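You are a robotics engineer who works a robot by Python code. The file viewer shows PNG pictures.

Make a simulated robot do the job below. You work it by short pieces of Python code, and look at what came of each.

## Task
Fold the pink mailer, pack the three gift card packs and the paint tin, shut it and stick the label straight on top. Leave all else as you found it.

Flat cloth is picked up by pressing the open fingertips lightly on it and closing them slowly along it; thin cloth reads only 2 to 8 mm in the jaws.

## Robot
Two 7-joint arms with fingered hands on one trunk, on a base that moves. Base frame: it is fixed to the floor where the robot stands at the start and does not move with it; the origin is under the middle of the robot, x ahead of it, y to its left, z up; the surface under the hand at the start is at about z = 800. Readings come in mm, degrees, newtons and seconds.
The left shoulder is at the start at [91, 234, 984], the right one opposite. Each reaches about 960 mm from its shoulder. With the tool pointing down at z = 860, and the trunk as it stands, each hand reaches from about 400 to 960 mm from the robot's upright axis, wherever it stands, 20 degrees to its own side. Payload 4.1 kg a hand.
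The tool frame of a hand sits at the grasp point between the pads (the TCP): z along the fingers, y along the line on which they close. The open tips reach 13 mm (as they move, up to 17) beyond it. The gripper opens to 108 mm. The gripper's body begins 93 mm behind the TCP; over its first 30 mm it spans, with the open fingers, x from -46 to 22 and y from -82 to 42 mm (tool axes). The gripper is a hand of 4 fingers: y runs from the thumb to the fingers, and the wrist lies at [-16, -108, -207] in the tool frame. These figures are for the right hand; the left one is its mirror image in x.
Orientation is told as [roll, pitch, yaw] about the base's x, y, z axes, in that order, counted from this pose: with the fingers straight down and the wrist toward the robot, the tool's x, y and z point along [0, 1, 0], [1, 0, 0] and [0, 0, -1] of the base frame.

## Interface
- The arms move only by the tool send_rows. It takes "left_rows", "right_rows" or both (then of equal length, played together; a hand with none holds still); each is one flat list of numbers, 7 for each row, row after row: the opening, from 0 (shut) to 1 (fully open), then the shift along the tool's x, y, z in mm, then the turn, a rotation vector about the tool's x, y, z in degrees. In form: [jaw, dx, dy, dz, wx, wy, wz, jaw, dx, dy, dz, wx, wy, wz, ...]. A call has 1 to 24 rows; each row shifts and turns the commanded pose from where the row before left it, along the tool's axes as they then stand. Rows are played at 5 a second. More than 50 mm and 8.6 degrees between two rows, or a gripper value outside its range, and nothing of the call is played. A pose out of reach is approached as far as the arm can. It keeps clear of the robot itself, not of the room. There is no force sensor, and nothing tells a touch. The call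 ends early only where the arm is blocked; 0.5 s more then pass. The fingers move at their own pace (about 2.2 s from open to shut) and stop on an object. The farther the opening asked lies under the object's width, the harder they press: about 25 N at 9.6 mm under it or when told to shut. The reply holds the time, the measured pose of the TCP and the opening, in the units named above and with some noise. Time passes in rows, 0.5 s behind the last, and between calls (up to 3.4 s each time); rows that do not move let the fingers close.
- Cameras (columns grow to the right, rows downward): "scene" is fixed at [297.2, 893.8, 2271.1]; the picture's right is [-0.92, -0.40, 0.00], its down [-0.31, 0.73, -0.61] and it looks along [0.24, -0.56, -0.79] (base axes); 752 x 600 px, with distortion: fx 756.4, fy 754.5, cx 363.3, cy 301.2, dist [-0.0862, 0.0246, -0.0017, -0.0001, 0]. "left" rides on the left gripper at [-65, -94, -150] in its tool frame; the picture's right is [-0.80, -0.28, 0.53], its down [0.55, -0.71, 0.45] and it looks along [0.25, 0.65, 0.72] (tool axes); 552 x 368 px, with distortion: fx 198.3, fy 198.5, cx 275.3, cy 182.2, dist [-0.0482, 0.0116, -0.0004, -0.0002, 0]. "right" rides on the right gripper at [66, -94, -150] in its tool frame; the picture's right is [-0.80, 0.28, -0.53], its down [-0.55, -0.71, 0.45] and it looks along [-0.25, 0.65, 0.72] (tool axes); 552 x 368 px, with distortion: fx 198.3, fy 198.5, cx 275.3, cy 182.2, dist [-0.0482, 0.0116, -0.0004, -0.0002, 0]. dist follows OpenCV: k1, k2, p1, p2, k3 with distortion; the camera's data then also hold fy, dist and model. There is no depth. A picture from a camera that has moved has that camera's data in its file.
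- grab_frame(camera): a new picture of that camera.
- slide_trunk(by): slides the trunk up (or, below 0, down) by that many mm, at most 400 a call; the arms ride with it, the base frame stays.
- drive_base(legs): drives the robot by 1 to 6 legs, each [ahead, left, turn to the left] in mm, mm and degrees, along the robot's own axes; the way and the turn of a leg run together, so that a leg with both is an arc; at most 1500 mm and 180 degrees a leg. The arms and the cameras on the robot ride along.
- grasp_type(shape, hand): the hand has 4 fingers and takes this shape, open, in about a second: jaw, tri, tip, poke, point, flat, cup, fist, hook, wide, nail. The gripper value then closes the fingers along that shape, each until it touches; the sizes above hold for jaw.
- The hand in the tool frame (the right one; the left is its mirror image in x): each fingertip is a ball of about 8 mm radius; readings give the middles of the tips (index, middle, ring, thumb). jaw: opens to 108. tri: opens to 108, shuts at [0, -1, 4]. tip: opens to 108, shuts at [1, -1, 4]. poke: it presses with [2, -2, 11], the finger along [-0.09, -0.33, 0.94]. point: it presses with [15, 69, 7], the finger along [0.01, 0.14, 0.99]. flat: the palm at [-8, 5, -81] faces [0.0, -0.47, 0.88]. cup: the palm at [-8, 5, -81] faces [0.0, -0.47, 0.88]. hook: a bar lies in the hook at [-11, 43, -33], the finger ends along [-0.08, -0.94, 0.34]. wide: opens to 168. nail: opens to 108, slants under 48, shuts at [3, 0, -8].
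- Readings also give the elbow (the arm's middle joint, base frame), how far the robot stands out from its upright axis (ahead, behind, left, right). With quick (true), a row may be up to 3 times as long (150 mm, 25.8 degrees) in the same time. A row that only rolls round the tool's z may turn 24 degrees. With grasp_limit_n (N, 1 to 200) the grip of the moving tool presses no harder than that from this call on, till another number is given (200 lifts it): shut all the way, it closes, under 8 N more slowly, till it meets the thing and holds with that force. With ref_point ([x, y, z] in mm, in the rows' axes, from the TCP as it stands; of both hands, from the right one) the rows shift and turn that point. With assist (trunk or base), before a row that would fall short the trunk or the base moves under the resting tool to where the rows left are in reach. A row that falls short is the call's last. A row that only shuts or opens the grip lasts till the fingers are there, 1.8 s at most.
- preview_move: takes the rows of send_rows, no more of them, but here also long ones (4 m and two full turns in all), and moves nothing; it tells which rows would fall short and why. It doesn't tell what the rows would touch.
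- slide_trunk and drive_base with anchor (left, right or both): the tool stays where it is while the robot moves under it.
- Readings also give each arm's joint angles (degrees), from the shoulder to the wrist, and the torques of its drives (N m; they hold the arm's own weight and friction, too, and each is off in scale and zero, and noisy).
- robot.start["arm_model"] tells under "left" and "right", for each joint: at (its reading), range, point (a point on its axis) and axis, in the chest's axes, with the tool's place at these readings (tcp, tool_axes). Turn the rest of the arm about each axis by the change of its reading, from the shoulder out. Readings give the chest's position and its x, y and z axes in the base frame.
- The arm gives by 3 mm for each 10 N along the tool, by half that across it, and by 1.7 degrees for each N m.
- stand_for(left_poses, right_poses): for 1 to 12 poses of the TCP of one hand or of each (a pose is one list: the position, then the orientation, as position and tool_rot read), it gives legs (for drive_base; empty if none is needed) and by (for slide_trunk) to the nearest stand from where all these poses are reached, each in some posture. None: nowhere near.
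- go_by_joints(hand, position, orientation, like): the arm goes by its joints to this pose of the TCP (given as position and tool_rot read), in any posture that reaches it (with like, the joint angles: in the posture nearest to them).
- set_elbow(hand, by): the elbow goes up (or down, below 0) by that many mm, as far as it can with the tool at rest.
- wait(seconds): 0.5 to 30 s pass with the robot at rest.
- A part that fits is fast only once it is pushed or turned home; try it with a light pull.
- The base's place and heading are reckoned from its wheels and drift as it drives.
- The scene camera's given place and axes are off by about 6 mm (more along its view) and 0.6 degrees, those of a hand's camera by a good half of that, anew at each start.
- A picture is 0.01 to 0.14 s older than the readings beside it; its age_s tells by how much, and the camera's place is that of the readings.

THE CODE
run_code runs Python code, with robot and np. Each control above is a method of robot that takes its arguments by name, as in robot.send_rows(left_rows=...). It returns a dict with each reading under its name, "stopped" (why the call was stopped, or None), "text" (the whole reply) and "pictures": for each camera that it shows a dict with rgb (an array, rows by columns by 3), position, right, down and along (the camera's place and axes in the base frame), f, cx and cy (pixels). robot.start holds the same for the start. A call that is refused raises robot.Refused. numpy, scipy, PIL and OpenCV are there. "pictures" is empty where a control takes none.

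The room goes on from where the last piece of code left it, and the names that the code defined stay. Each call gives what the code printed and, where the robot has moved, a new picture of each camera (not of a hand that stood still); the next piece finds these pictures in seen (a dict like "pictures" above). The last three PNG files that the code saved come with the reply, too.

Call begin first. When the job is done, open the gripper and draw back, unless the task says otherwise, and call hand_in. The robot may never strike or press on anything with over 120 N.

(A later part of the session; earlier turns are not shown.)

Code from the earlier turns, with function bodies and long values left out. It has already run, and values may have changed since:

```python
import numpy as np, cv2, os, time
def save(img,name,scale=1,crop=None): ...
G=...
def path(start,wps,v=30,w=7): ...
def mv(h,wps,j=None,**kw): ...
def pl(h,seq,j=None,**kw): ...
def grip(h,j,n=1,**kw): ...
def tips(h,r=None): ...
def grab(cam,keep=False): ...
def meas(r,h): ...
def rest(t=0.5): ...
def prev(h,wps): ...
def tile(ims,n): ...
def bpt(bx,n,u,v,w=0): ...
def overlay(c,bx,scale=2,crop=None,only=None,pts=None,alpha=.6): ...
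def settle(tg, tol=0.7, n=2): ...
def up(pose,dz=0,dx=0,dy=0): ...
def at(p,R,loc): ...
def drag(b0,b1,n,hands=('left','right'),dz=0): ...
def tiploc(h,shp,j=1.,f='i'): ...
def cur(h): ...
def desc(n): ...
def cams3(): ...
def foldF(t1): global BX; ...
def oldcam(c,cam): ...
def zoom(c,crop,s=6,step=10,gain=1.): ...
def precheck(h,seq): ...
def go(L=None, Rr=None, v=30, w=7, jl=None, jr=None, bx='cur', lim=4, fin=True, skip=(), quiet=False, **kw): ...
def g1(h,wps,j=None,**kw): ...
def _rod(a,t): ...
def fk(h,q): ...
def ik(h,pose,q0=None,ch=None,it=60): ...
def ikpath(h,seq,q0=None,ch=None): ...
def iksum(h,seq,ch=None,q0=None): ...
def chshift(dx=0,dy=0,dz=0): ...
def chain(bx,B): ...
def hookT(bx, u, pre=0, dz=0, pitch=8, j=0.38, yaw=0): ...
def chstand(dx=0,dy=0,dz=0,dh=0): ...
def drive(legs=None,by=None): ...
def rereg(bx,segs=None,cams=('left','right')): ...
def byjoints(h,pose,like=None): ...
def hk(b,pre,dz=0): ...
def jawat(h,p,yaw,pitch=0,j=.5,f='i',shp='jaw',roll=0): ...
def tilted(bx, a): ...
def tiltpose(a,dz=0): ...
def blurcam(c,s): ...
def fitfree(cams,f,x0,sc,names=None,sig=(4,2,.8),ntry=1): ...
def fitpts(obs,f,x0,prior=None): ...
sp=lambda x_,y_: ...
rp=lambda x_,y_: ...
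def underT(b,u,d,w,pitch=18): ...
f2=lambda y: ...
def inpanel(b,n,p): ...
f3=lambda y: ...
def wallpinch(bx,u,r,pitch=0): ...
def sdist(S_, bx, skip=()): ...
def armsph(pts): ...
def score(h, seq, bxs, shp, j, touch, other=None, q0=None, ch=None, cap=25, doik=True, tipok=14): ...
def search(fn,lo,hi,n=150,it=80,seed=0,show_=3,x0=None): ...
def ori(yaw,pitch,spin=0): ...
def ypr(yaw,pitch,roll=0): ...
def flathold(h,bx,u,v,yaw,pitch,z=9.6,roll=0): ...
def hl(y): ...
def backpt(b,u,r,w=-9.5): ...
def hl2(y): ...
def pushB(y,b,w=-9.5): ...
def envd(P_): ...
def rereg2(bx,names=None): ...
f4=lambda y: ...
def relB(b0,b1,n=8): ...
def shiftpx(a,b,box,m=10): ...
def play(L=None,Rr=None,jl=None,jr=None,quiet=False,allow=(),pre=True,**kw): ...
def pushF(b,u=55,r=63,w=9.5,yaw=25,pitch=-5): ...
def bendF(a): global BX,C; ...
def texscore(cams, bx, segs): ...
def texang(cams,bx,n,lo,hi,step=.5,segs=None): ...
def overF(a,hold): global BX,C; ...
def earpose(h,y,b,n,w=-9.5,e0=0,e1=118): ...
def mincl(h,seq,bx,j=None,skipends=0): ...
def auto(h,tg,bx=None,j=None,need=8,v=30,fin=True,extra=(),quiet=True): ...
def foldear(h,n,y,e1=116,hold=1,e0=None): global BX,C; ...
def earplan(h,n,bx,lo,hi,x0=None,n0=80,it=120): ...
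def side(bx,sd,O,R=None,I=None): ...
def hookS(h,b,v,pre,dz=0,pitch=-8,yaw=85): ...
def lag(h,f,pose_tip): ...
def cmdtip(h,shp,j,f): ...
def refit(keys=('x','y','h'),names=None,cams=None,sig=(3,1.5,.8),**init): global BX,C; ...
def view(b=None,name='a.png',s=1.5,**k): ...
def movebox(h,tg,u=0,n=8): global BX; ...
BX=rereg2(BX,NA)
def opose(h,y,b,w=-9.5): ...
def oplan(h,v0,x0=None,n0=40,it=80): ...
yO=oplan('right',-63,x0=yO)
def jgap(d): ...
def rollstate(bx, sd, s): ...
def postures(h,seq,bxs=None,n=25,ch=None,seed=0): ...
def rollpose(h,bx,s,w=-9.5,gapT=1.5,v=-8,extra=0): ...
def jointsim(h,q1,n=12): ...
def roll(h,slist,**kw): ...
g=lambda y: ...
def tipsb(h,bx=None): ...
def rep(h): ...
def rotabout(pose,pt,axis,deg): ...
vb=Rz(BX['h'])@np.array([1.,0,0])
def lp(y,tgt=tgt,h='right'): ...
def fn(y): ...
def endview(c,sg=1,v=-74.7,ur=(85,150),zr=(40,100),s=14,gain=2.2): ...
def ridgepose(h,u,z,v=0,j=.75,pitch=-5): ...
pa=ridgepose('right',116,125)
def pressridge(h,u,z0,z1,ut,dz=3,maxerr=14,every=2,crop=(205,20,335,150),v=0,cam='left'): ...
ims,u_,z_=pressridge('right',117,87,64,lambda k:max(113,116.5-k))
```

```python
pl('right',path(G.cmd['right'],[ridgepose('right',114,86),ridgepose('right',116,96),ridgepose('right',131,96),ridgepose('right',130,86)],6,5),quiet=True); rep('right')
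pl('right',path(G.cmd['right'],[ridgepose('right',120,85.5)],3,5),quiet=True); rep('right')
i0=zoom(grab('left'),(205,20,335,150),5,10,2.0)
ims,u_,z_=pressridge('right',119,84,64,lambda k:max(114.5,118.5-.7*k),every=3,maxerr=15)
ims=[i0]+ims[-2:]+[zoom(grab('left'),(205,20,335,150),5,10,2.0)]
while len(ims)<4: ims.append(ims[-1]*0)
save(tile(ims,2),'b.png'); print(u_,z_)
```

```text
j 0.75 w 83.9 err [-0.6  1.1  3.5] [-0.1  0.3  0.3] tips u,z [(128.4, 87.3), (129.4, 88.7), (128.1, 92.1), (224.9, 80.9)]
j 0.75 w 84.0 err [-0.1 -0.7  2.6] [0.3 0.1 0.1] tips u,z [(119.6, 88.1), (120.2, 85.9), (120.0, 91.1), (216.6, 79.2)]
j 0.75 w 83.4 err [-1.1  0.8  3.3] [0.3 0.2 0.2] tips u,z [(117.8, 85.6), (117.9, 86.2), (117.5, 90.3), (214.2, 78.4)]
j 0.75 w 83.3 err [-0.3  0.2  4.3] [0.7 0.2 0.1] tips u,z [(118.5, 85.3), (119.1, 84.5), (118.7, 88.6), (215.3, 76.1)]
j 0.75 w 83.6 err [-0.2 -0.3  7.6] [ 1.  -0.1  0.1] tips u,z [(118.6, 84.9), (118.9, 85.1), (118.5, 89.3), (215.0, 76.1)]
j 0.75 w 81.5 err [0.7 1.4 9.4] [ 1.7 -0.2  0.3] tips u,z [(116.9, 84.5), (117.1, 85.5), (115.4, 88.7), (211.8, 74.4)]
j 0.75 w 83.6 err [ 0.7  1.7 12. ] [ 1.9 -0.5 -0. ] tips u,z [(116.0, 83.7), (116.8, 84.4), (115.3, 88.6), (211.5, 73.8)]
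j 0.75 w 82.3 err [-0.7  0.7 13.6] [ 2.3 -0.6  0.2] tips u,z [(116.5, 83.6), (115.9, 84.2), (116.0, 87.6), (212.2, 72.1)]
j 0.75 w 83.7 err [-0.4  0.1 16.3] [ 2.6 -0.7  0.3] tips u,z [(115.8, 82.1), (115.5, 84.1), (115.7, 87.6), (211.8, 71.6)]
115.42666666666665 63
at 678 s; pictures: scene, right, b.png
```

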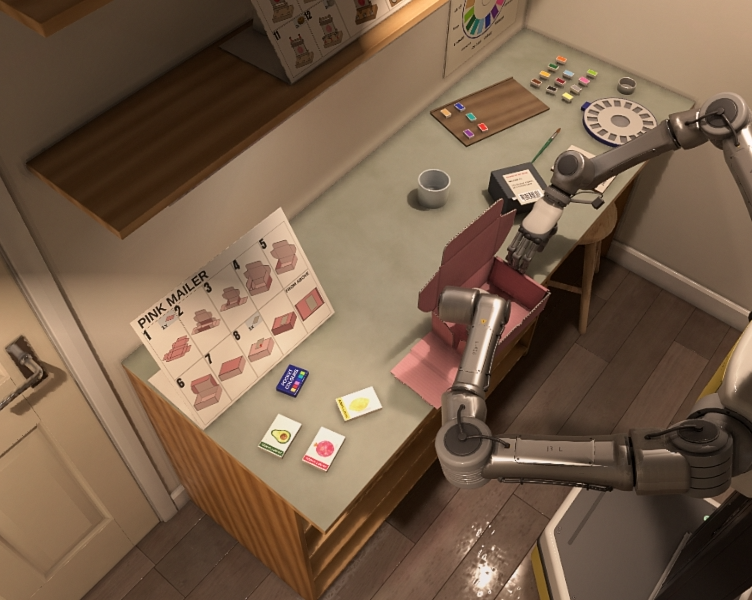

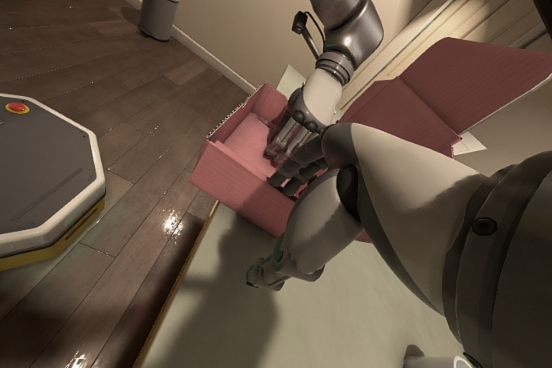

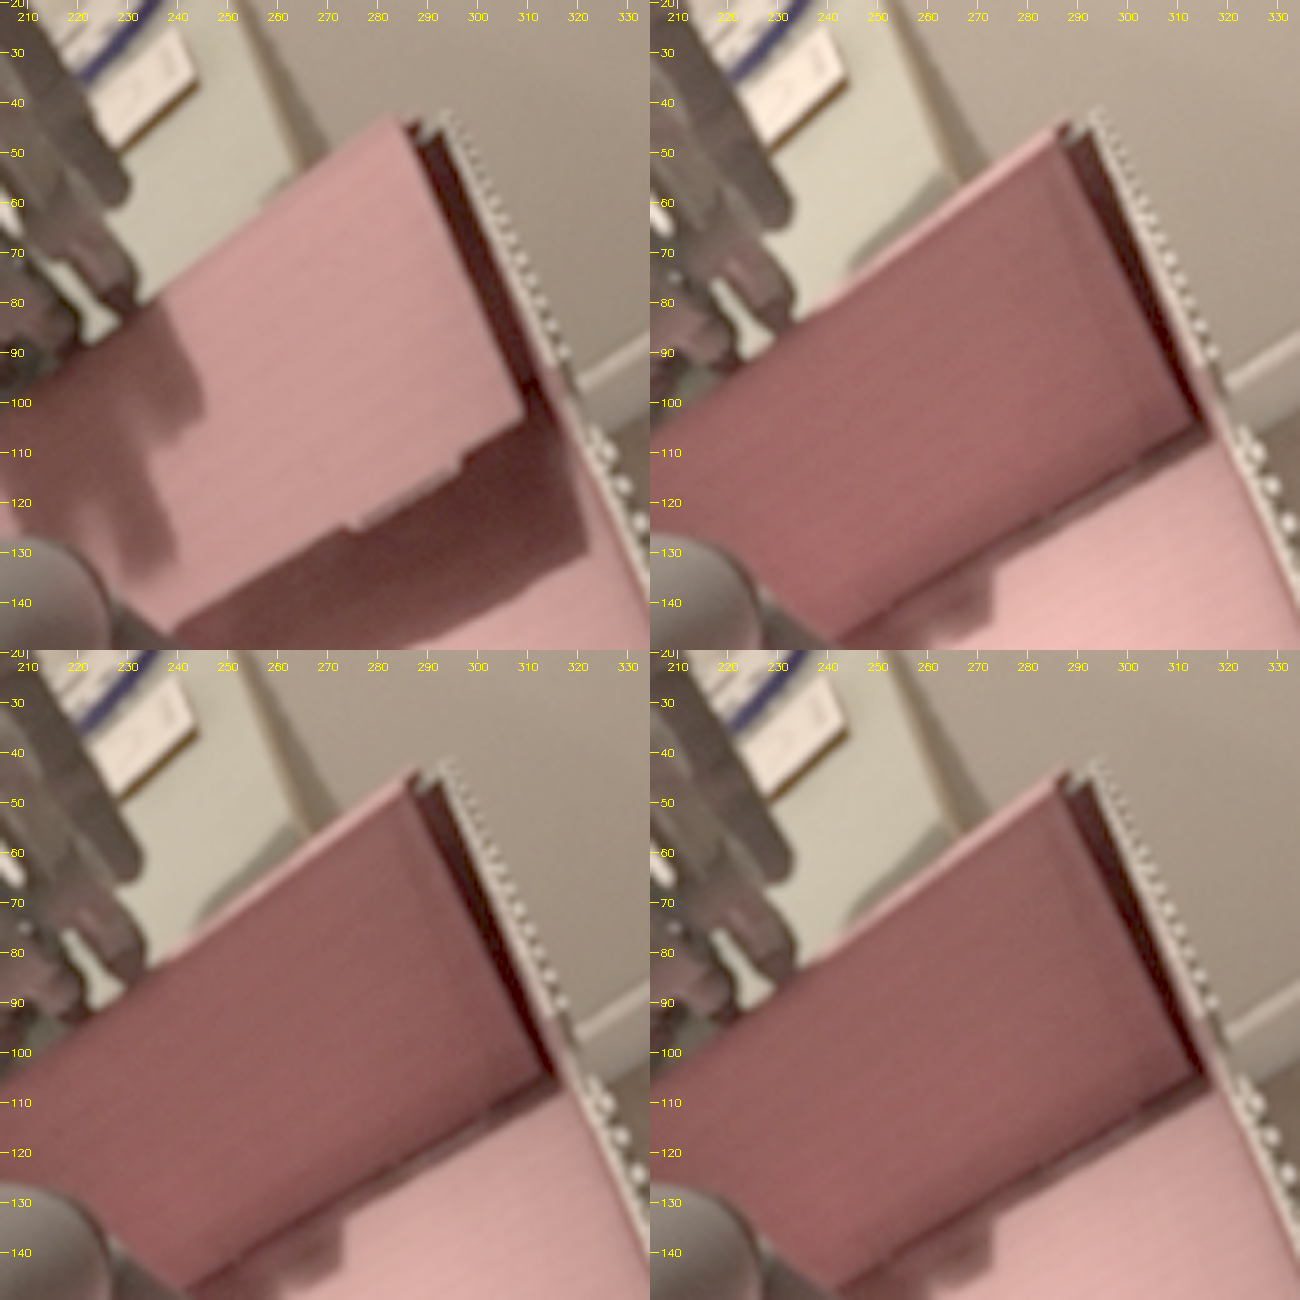

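```python
rest(12); rep('right')
pl('right',path(G.cmd['right'],[ridgepose('right',118,84),ridgepose('right',119,105)],6,5),quiet=True); rep('right')
C=cams3()
save(tile([zoom(C[1],(225,35,335,145),6,10,2.0),zoom(C[2],(175,120,285,230),6,10,1.3)],2),'b.png')
```

```text
j 0.75 w 84.2 err [-0.6 -0.6 16.5] [ 2.8 -0.8  0.3] tips u,z [(116.5, 82.5), (116.6, 84.5), (116.4, 88.0), (212.5, 71.6)]
j 0.75 w 84.5 err [-1.5 -0.2  1.7] [-0.2  0.2  0.1] tips u,z [(118.8, 104.3), (118.9, 106.0), (118.6, 109.3), (215.3, 98.2)]
at 692 s; pictures: scene, right, b.png
```

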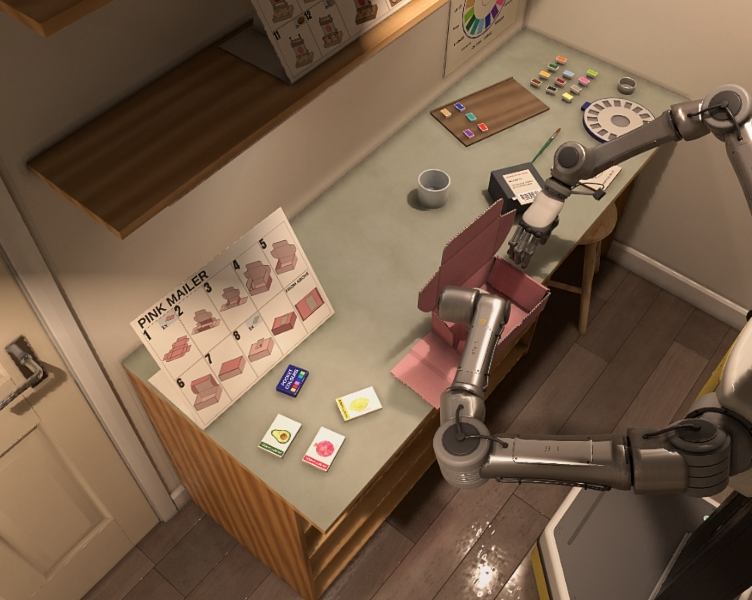

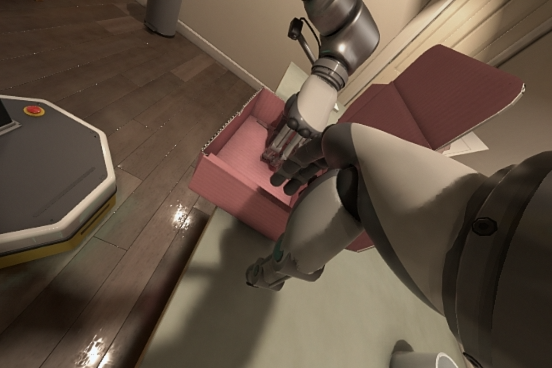

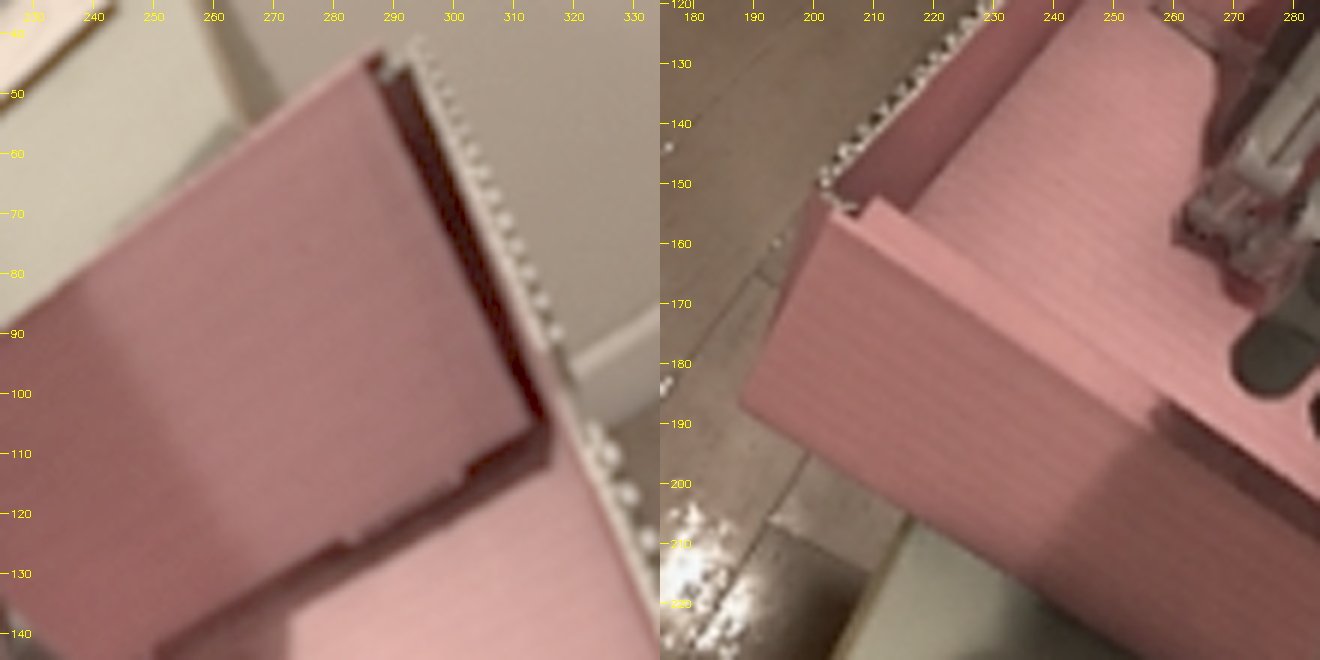

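```python
def pinchpose(h,u,z,v=-8,pitch=-2):
    sg=1 if h=='right' else -1
    p=bpt(BX,'base',sg*u,v+9); p[2]=z
    return (p,ypr(BX['h']+sg*90,pitch))
BX.update(Or=89,Rr=70,Ir=90,F=86,B=85,EFr=90,EBr=90)
pl('right',path(G.cmd['right'],[up(G.cmd['right'],10),pinchpose('right',106,115)],15,5),.55,quiet=True); rep('right')
pl('right',path(G.cmd['right'],[pinchpose('right',106,34)],12,5),.55,quiet=True); rep('right')
ims=[]
for u,j in ((110,.3),(114,.16),(116,0.0)):
    pl('right',[pinchpose('right',u,34)]*4,j,quiet=True); rep('right')
    ims.append(zoom(grab('left'),(270,90,325,130),11,5,2.2))
rest(1); rep('right'); ims.append(zoom(grab('left'),(270,90,325,130),11,5,2.2))
save(tile(ims,2),'b.png')
```

```text
j 0.55 w 58.9 err [-1.8  0.6  0.4] [-0.2  0.   0.2] tips u,z [(68.0, 112.2), (68.5, 112.4), (67.9, 116.2), (143.0, 110.7)]
j 0.55 w 58.9 err [-1.3  2.3  3.1] [-0.1  0.1  0.2] tips u,z [(66.4, 34.0), (66.8, 34.1), (66.3, 37.9), (141.3, 32.3)]
j 0.30 w 29.7 err [-1.8  0.1  0.2] [-0.1  0.   0.2] tips u,z [(93.7, 31.0), (88.1, 31.3), (85.9, 33.9), (126.4, 32.5)]
j 0.16 w 17.6 err [-1.1  0.2  2.5] [-0.1  0.1  0.2] tips u,z [(100.7, 33.5), (100.1, 33.1), (100.5, 34.9), (125.9, 33.4)]
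j 0.00 w 11.2 err [0.4 0.7 1.3] [-0.1  0.1  0.4] tips u,z [(104.7, 31.9), (103.6, 32.4), (104.6, 35.4), (125.5, 32.8)]
j 0.00 w 11.5 err [0.3 0.8 1.2] [-0.1  0.1  0.4] tips u,z [(104.6, 31.8), (103.5, 32.3), (104.5, 35.3), (125.4, 32.7)]
at 700 s; pictures: scene, right, b.png
```

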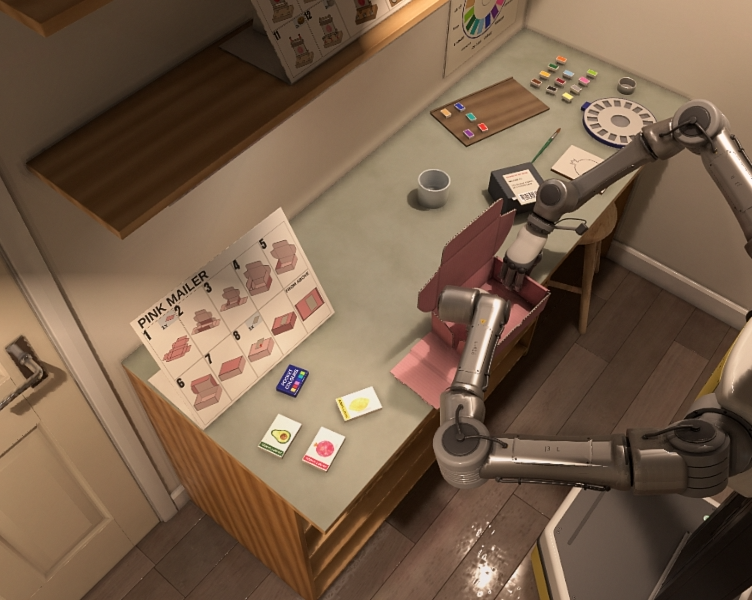

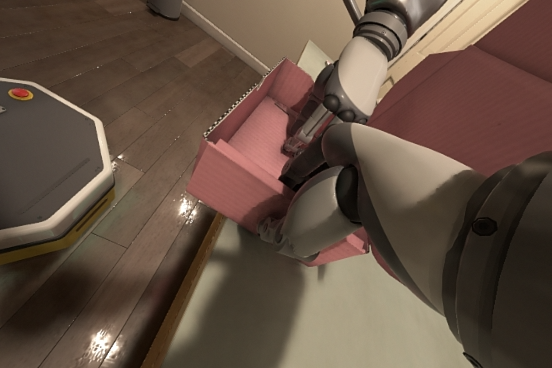

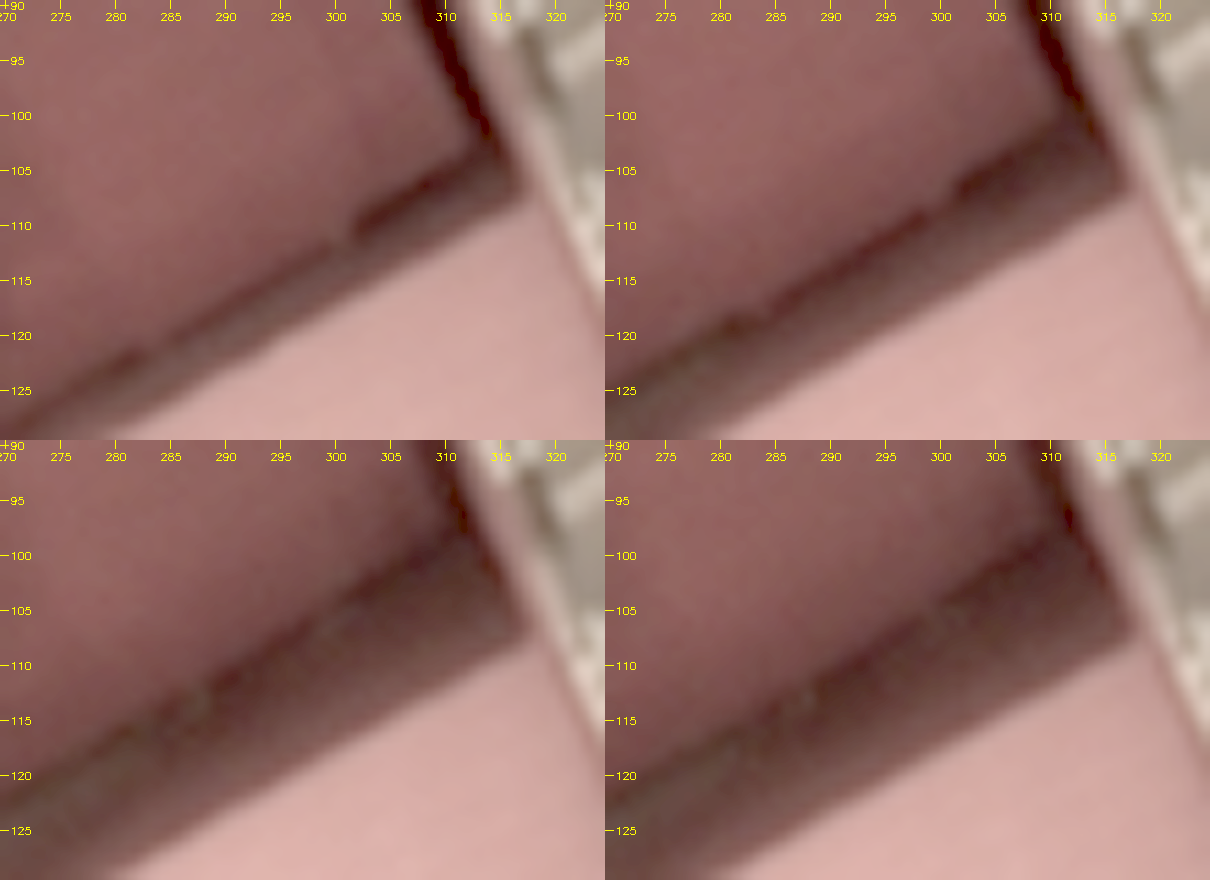

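```python
P1=G.cmd['right']; th=tips('right')[3]
for a in (5,-7):
    pl('right',path(G.cmd['right'],[rotabout(P1,th,vb,a)],10,3),0,quiet=True); rep('right')
ims=[zoom(grab('left'),(270,90,325,130),11,5,2.2)]
rest(3)
pl('right',[G.cmd['right']]*3,.2,quiet=True); rep('right'); ims.append(zoom(grab('left'),(270,90,325,130),11,5,2.2))
pl('right',path(G.cmd['right'],[P1],10,3),.45,quiet=True); rep('right'); ims.append(zoom(grab('left'),(270,90,325,130),11,5,2.2))
pl('right',path(G.cmd['right'],[up(P1,90)],15,3),.45,quiet=True); rest(2); ims.append(zoom(grab('left'),(270,90,325,130),11,5,2.2))
save(tile(ims,2),'b.png')
```

```text
j 0.00 w 11.1 err [0.4 0.6 0.3] [-0.1  0.3  0.4] tips u,z [(105.9, 32.8), (103.6, 33.1), (104.9, 36.0), (125.5, 31.7)]
j 0.00 w 11.2 err [-0.2  1.9  2.7] [-0.1  0.   0.4] tips u,z [(105.1, 31.3), (104.5, 31.4), (103.4, 34.5), (124.5, 34.3)]
j 0.20 w 21.6 err [-1.7 -0.2 -0.5] [-0.3  0.1  0.3] tips u,z [(98.7, 26.2), (98.8, 26.6), (97.2, 29.6), (135.4, 30.4)]
j 0.45 w 46.4 err [-2.   0.2  0.5] [-0.2  0.4  0.4] tips u,z [(84.4, 31.0), (84.1, 30.6), (82.5, 34.8), (148.3, 29.7)]
at 712 s; pictures: scene, right, b.png
```

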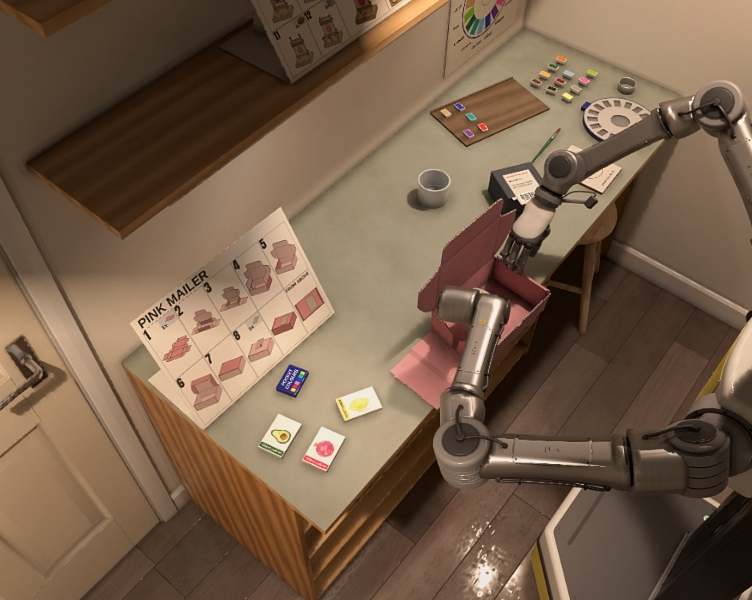

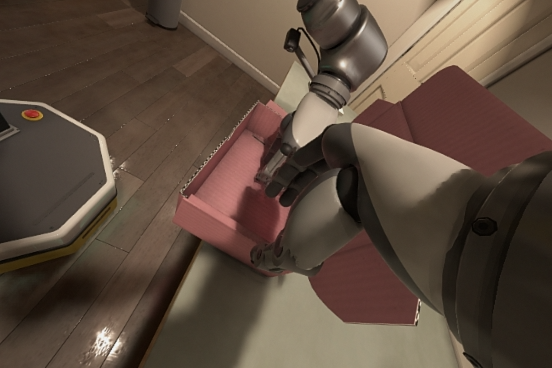

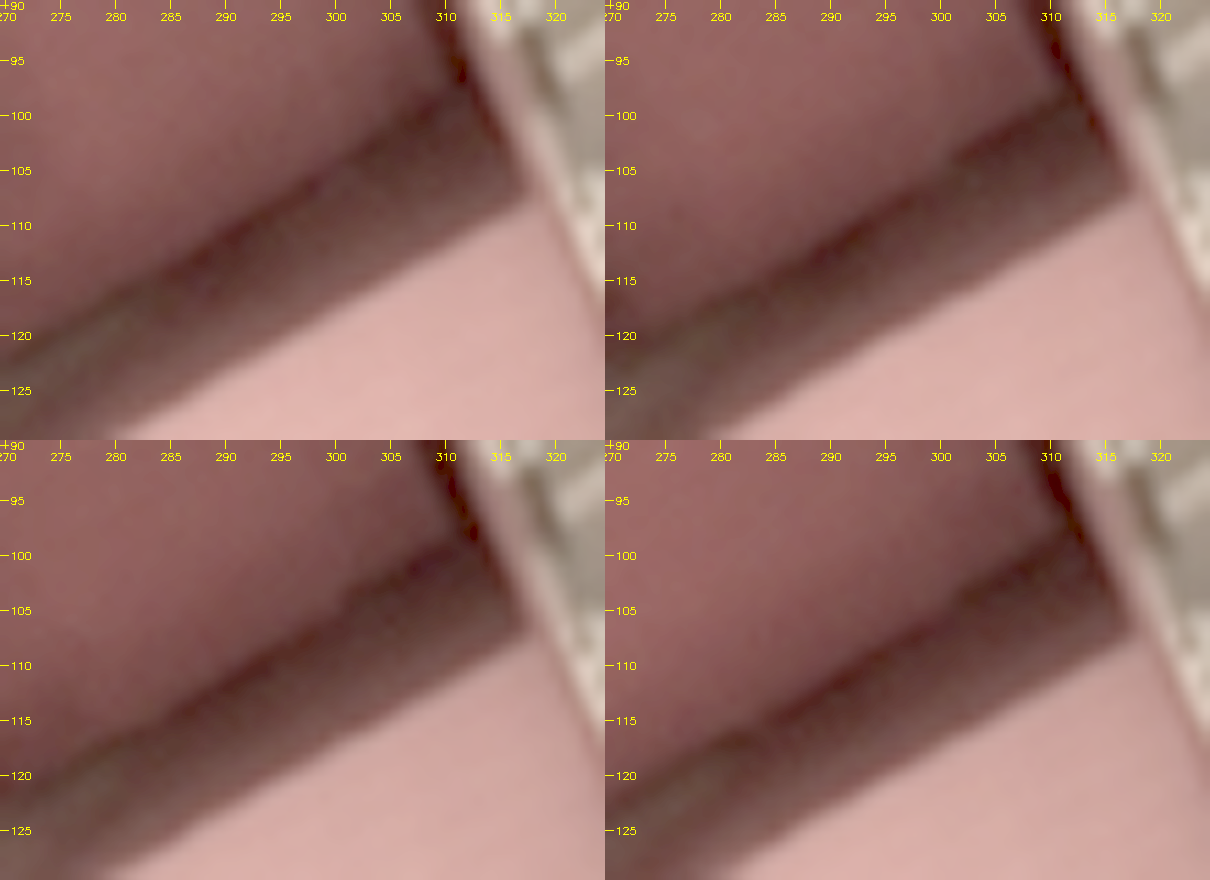

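```python
BX.update(Or=90,Rr=80,Ir=100)
pl('right',path(G.cmd['right'],[ridgepose('right',115,110),ridgepose('right',115,89)],12,5),.75,quiet=True); rep('right')
ims,u_,z_=pressridge('right',115,85,64,113.5,every=3,maxerr=14,crop=(255,35,335,135))
rest(12); rep('right'); i1=zoom(grab('left'),(255,35,335,135),7,10,2.2)
pl('right',path(G.cmd['right'],[ridgepose('right',115,86),ridgepose('right',116,125)],7,5),quiet=True); rep('right')
save(tile([i1,zoom(grab('left'),(255,35,335,135),7,10,2.2)],2),'b.png')
```

```text
j 0.75 w 79.4 err [-1.2 -1.   0.7] [-0.2  0.2  0.3] tips u,z [(115.2, 87.7), (116.1, 88.0), (114.8, 92.2), (210.8, 81.3)]
j 0.75 w 79.3 err [-1.5 -0.7  1.3] [-0.1  0.2  0.3] tips u,z [(114.9, 84.4), (115.8, 84.6), (114.5, 88.9), (210.4, 77.9)]
j 0.75 w 79.0 err [-1.1  0.4  4.6] [ 0.1 -0.   0.3] tips u,z [(112.6, 84.8), (113.4, 85.1), (112.2, 89.5), (208.1, 78.0)]
j 0.75 w 79.4 err [-1.4  1.   7.3] [ 0.6 -0.3  0.4] tips u,z [(112.6, 84.9), (112.8, 86.4), (112.2, 89.7), (208.0, 77.3)]
j 0.75 w 79.5 err [-1.4  0.3  8. ] [ 1.1 -0.4  0.5] tips u,z [(114.1, 83.0), (114.9, 84.8), (113.7, 87.9), (209.4, 74.6)]
j 0.75 w 79.5 err [-1.9  0.8 10.5] [ 1.6 -0.5  0.5] tips u,z [(113.0, 82.9), (113.6, 84.8), (112.6, 87.8), (208.3, 73.7)]
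j 0.75 w 79.6 err [-2.1  1.3 12.6] [ 2.  -0.7  0.5] tips u,z [(112.9, 82.4), (113.2, 83.2), (112.6, 87.4), (208.1, 72.5)]
j 0.75 w 80.0 err [-1.2  0.8 15.4] [ 2.5 -0.7  0.6] tips u,z [(113.8, 82.6), (113.0, 83.9), (113.5, 87.6), (208.9, 71.9)]
j 0.75 w 79.7 err [-1.2  1.3 15. ] [ 2.8 -0.8  0.5] tips u,z [(113.3, 82.4), (114.0, 83.5), (113.1, 87.5), (208.4, 71.3)]
j 0.75 w 80.3 err [ 0.2 -1.1  0.9] [-0.2  0.1  0. ] tips u,z [(116.2, 123.9), (116.8, 124.0), (115.9, 128.5), (211.8, 117.5)]
at 732 s; pictures: scene, right, b.png
```

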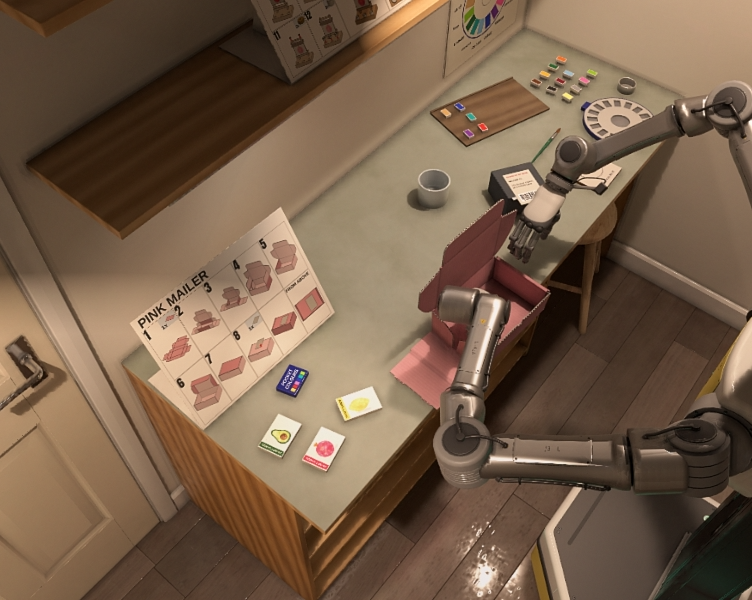

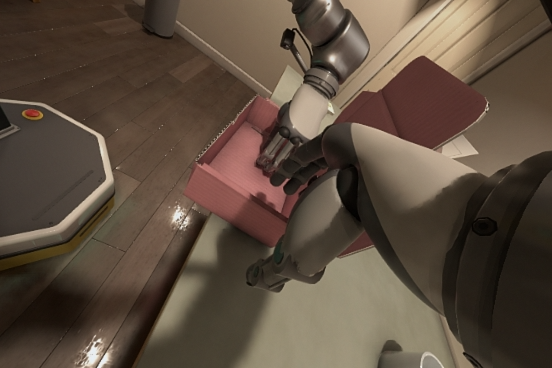

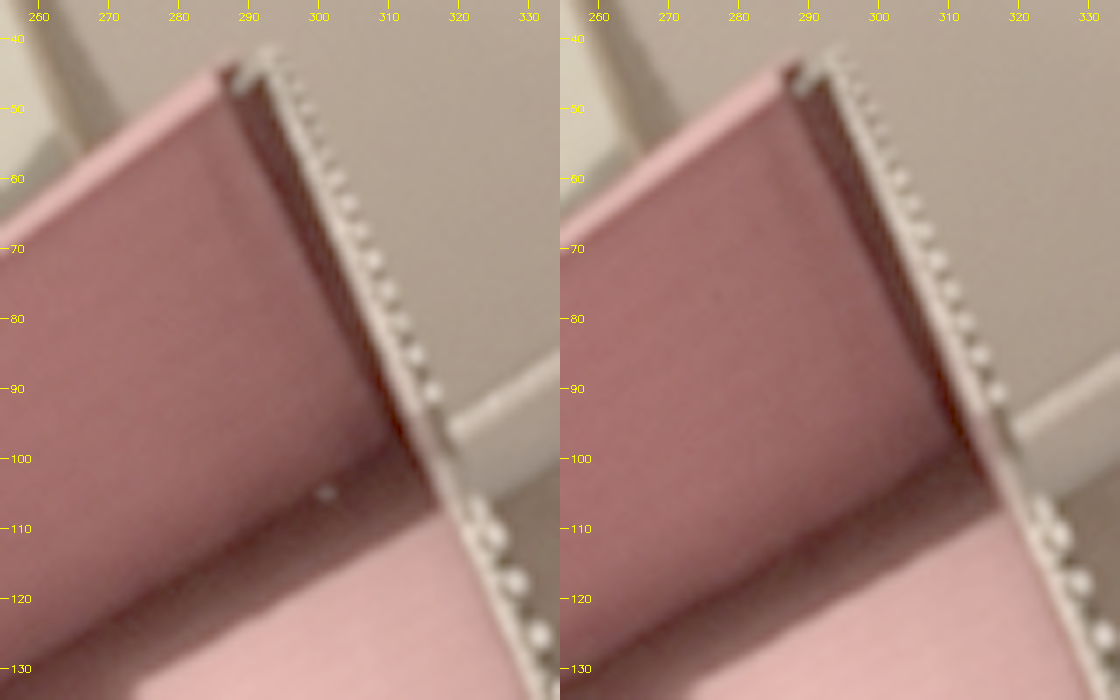

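```python
BX.update(Or=90,Rr=90,Ir=90,F=88,B=88,EFr=90,EBr=90)
for k in ('Ol','Rl','Il','Dl','Dr'): BX.setdefault(k,0)
pl('left',path(G.cmd['left'],[up(G.cmd['left'],12),up(G.cmd['left'],125,-10,0)],15,5),quiet=False)
C=cams3(); refit(('x','y','h','F','B','L','T'))
save(overlay(C[0],BX,4,(380,180,580,430)),'a.png'); save(overlay(C[1],BX,2.5),'b.png'); save(overlay(C[2],BX,2.5),'c.png'); print(BX); print(yO)
```

```text
L p [ 32.8  26.9 132.4] rpy [  0.    0.1 -81.9] w 30.5 jaw err [-2.6 -0.7 -0.3] [ 0.1  0.  -0.3] q [ 72  49 -59 110  93 -62 -10]
('x', 'y', 'h', 'F', 'B', 'L', 'T') [ 41.5 -17.9  -4.6  86.6  84.6   6.6   4.6] 2130
{'x': 41.48856322026098, 'y': -17.854303644380952, 'h': -4.588748092902138, 'F': 86.56469898335632, 'B': 84.64311962026086, 'L': 6.613818088204392, 'T': 4.568310403556313, 'EBr': 90, 'EFr': 90, 'EBl': 84, 'EFl': 83, 'Or': 90, 'Rr': 90, 'Ir': 90, 'Ol': 0, 'Rl': 0, 'Il': 0, 'Dl': 0, 'Dr': 0}
[ 14.5 -80.  -11.   70.4 -59.8 -21.5 -63.  -50. ]
at 734 s; pictures: scene, left, a.png, b.png, c.png
```

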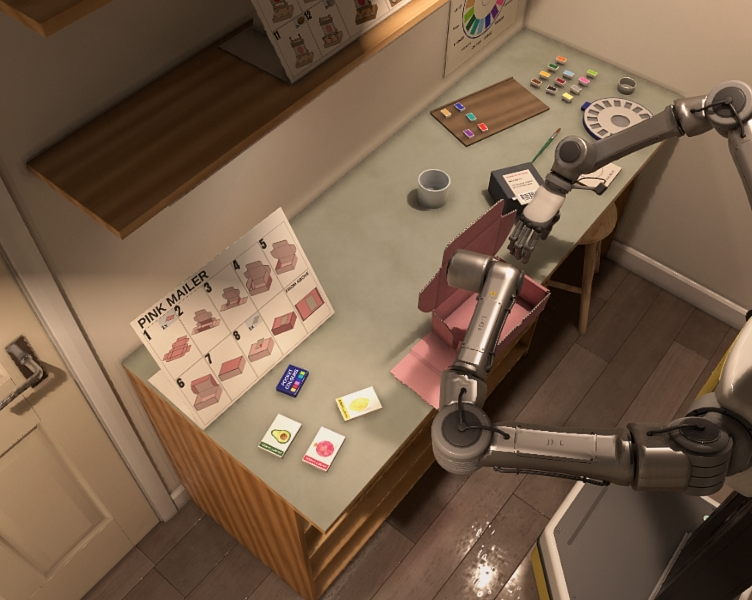

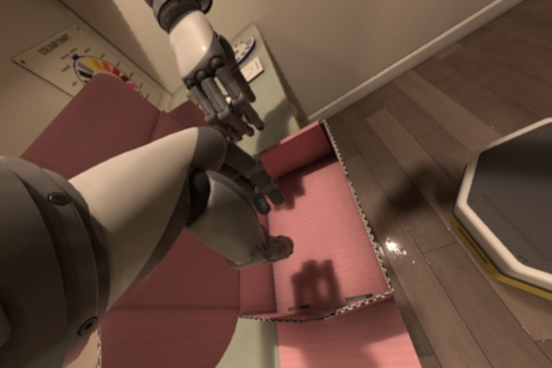

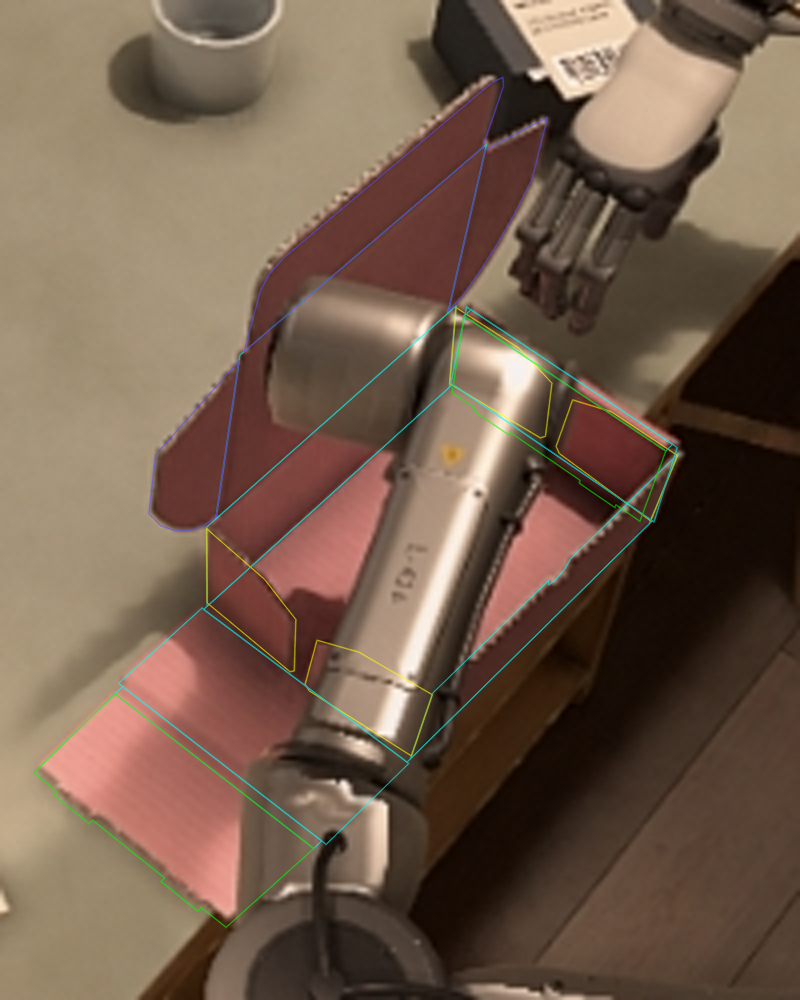

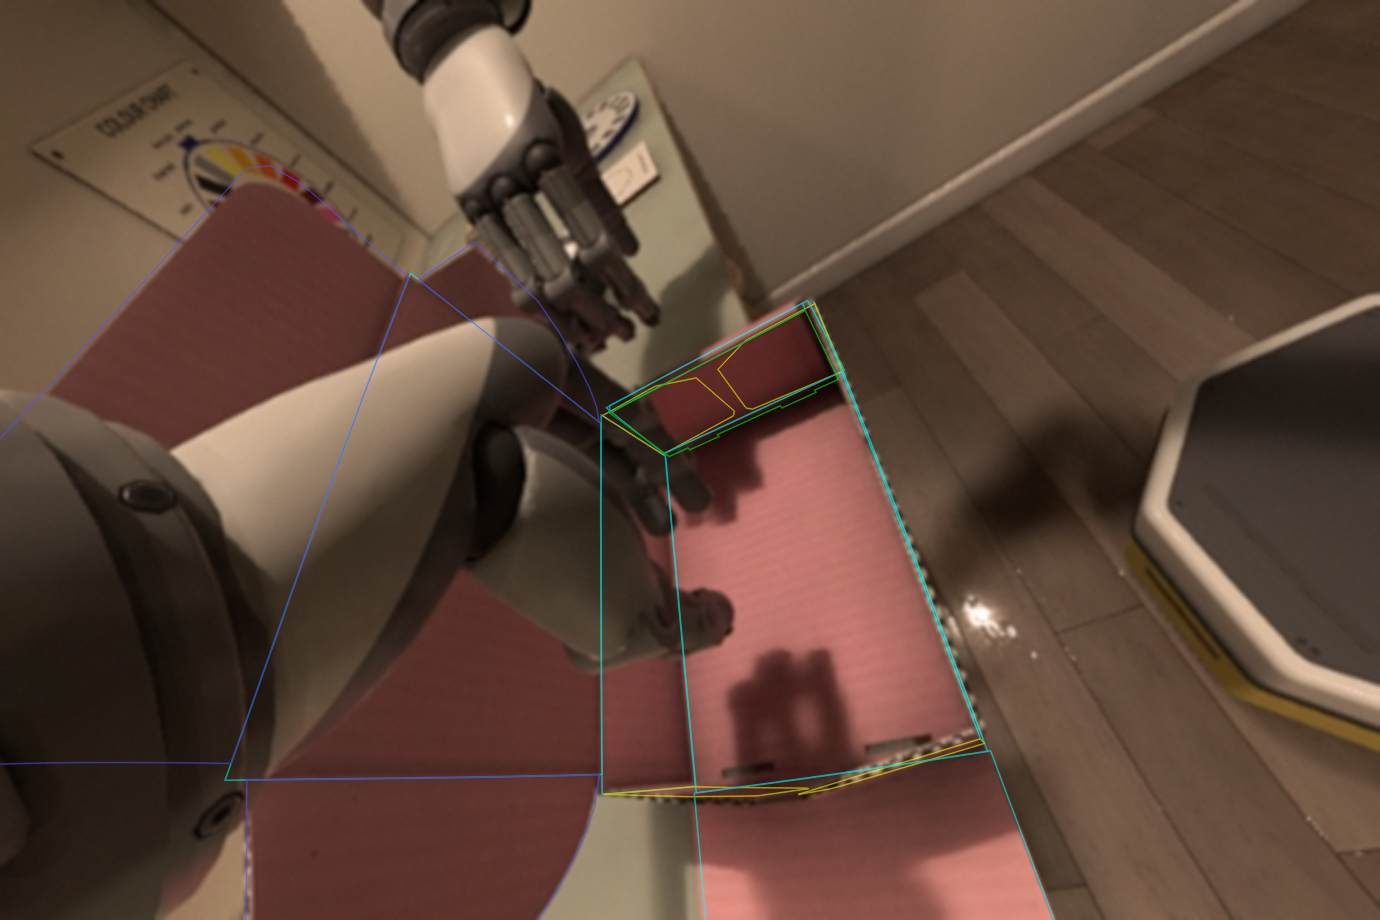

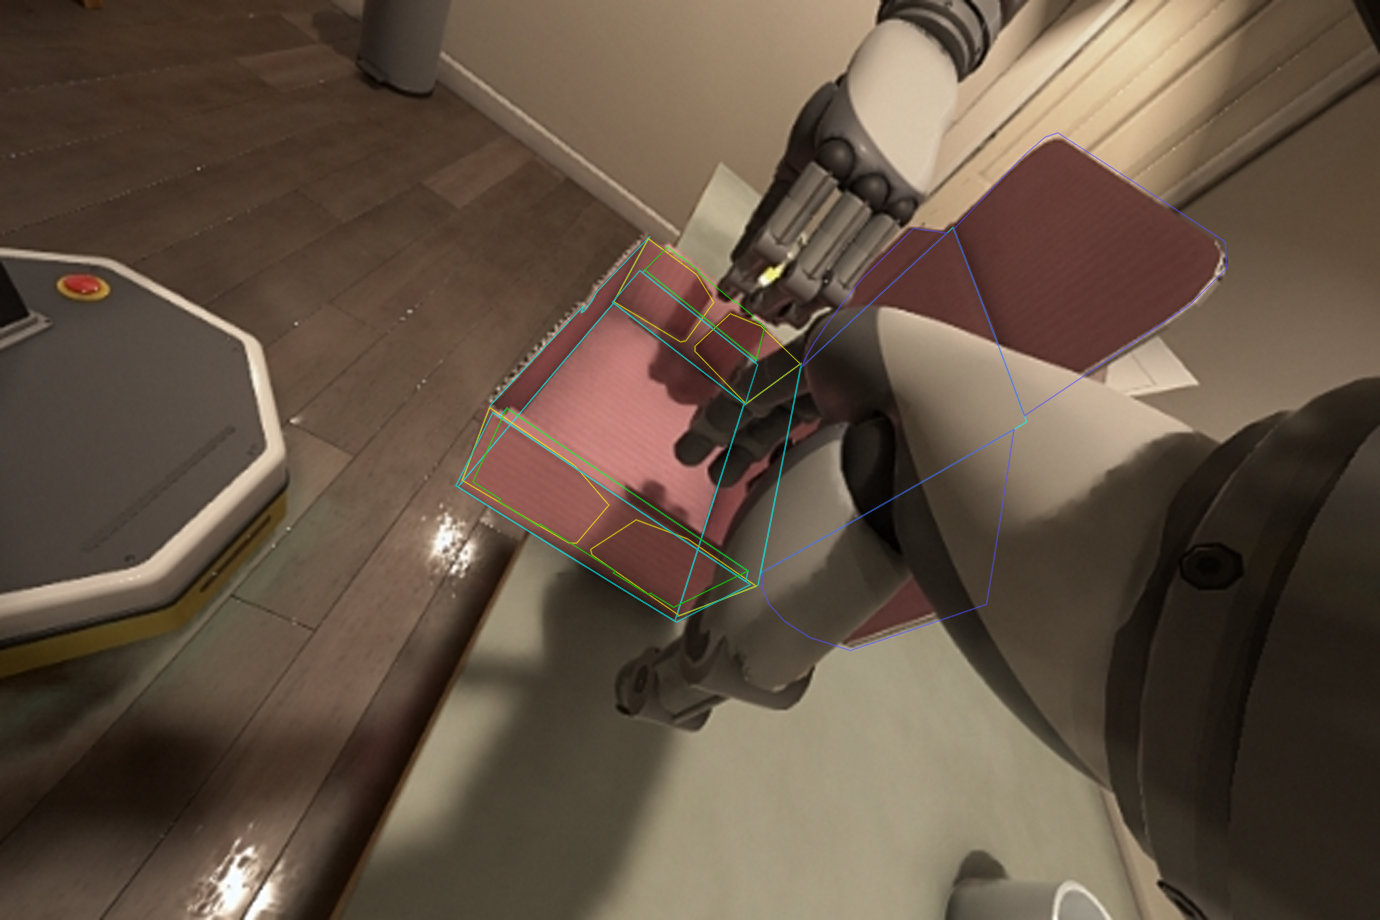

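```python
BX.update(F=87.5,B=86,L=5.5,T=4)
pl('left',path(G.cmd['left'],[up(G.cmd['left'],20,-30,90)],25,5),quiet=True)
pl('right',path(G.cmd['right'],[pinchpose('right',115,118)],15,5),.35,quiet=True)
pl('right',path(G.cmd['right'],[pinchpose('right',115,40)],14,5),.35,quiet=True); settle({'right':pinchpose('right',115,40)}); rep('right')
grip('right',0.0,grasp_limit_n=15,quiet=True); rep('right')
tg=dict(BX,x=43,y=-18,h=3.5)
drag(BX,tg,8,hands=('right',)); rep('right')
grip('right',.35,grasp_limit_n=200,quiet=True); BX=tg
mv('right',up(G.cmd['right'],85),quiet=True)
C=cams3(); refit(('x','y','h','F','B','L','T'))
save(overlay(C[0],BX,4,(380,180,580,430)),'a.png'); save(overlay(C[1],BX,2.5),'b.png'); print(BX)
```

```text
j 0.35 w 39.3 err [0. 0. 0.] [0. 0. 0.] tips u,z [(87.4, 36.0), (89.4, 35.5), (88.7, 39.8), (142.0, 35.2)]
j 0.00 w 5.5 err [-0.5  0.2  0. ] [ 0.1 -0.2  0.1] tips u,z [(107.3, 35.2), (106.7, 36.5), (107.8, 39.3), (128.9, 34.7)]
R p [  50.9 -132.    42.2] rpy [-0.1 -2.2 93.4] w 4.8 jaw err [-2.   0.8  2.5] [0.3 0.1 0.2] q [  96   53 -125   87   -9   37   80]
j 0.00 w 4.8 err [-2.   0.8  2.5] [0.3 0.1 0.2] tips u,z [(105.9, 36.9), (104.2, 38.2), (103.1, 41.7), (125.5, 38.4)]
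('x', 'y', 'h', 'F', 'B', 'L', 'T') [ 53.4 -19.4  -0.7  85.8  86.    5.4   2.8] 2234
{'x': 53.44132626806708, 'y': -19.35412301299823, 'h': -0.7407265043091922, 'F': 85.78479449487448, 'B': 85.97207636331302, 'L': 5.374502687317486, 'T': 2.7554735038064377, 'EBr': 90, 'EFr': 90, 'EBl': 84, 'EFl': 83, 'Or': 90, 'Rr': 90, 'Ir': 90, 'Ol': 0, 'Rl': 0, 'Il': 0, 'Dl': 0, 'Dr': 0}
at 747 s; pictures: scene, right, left, a.png, b.png
```

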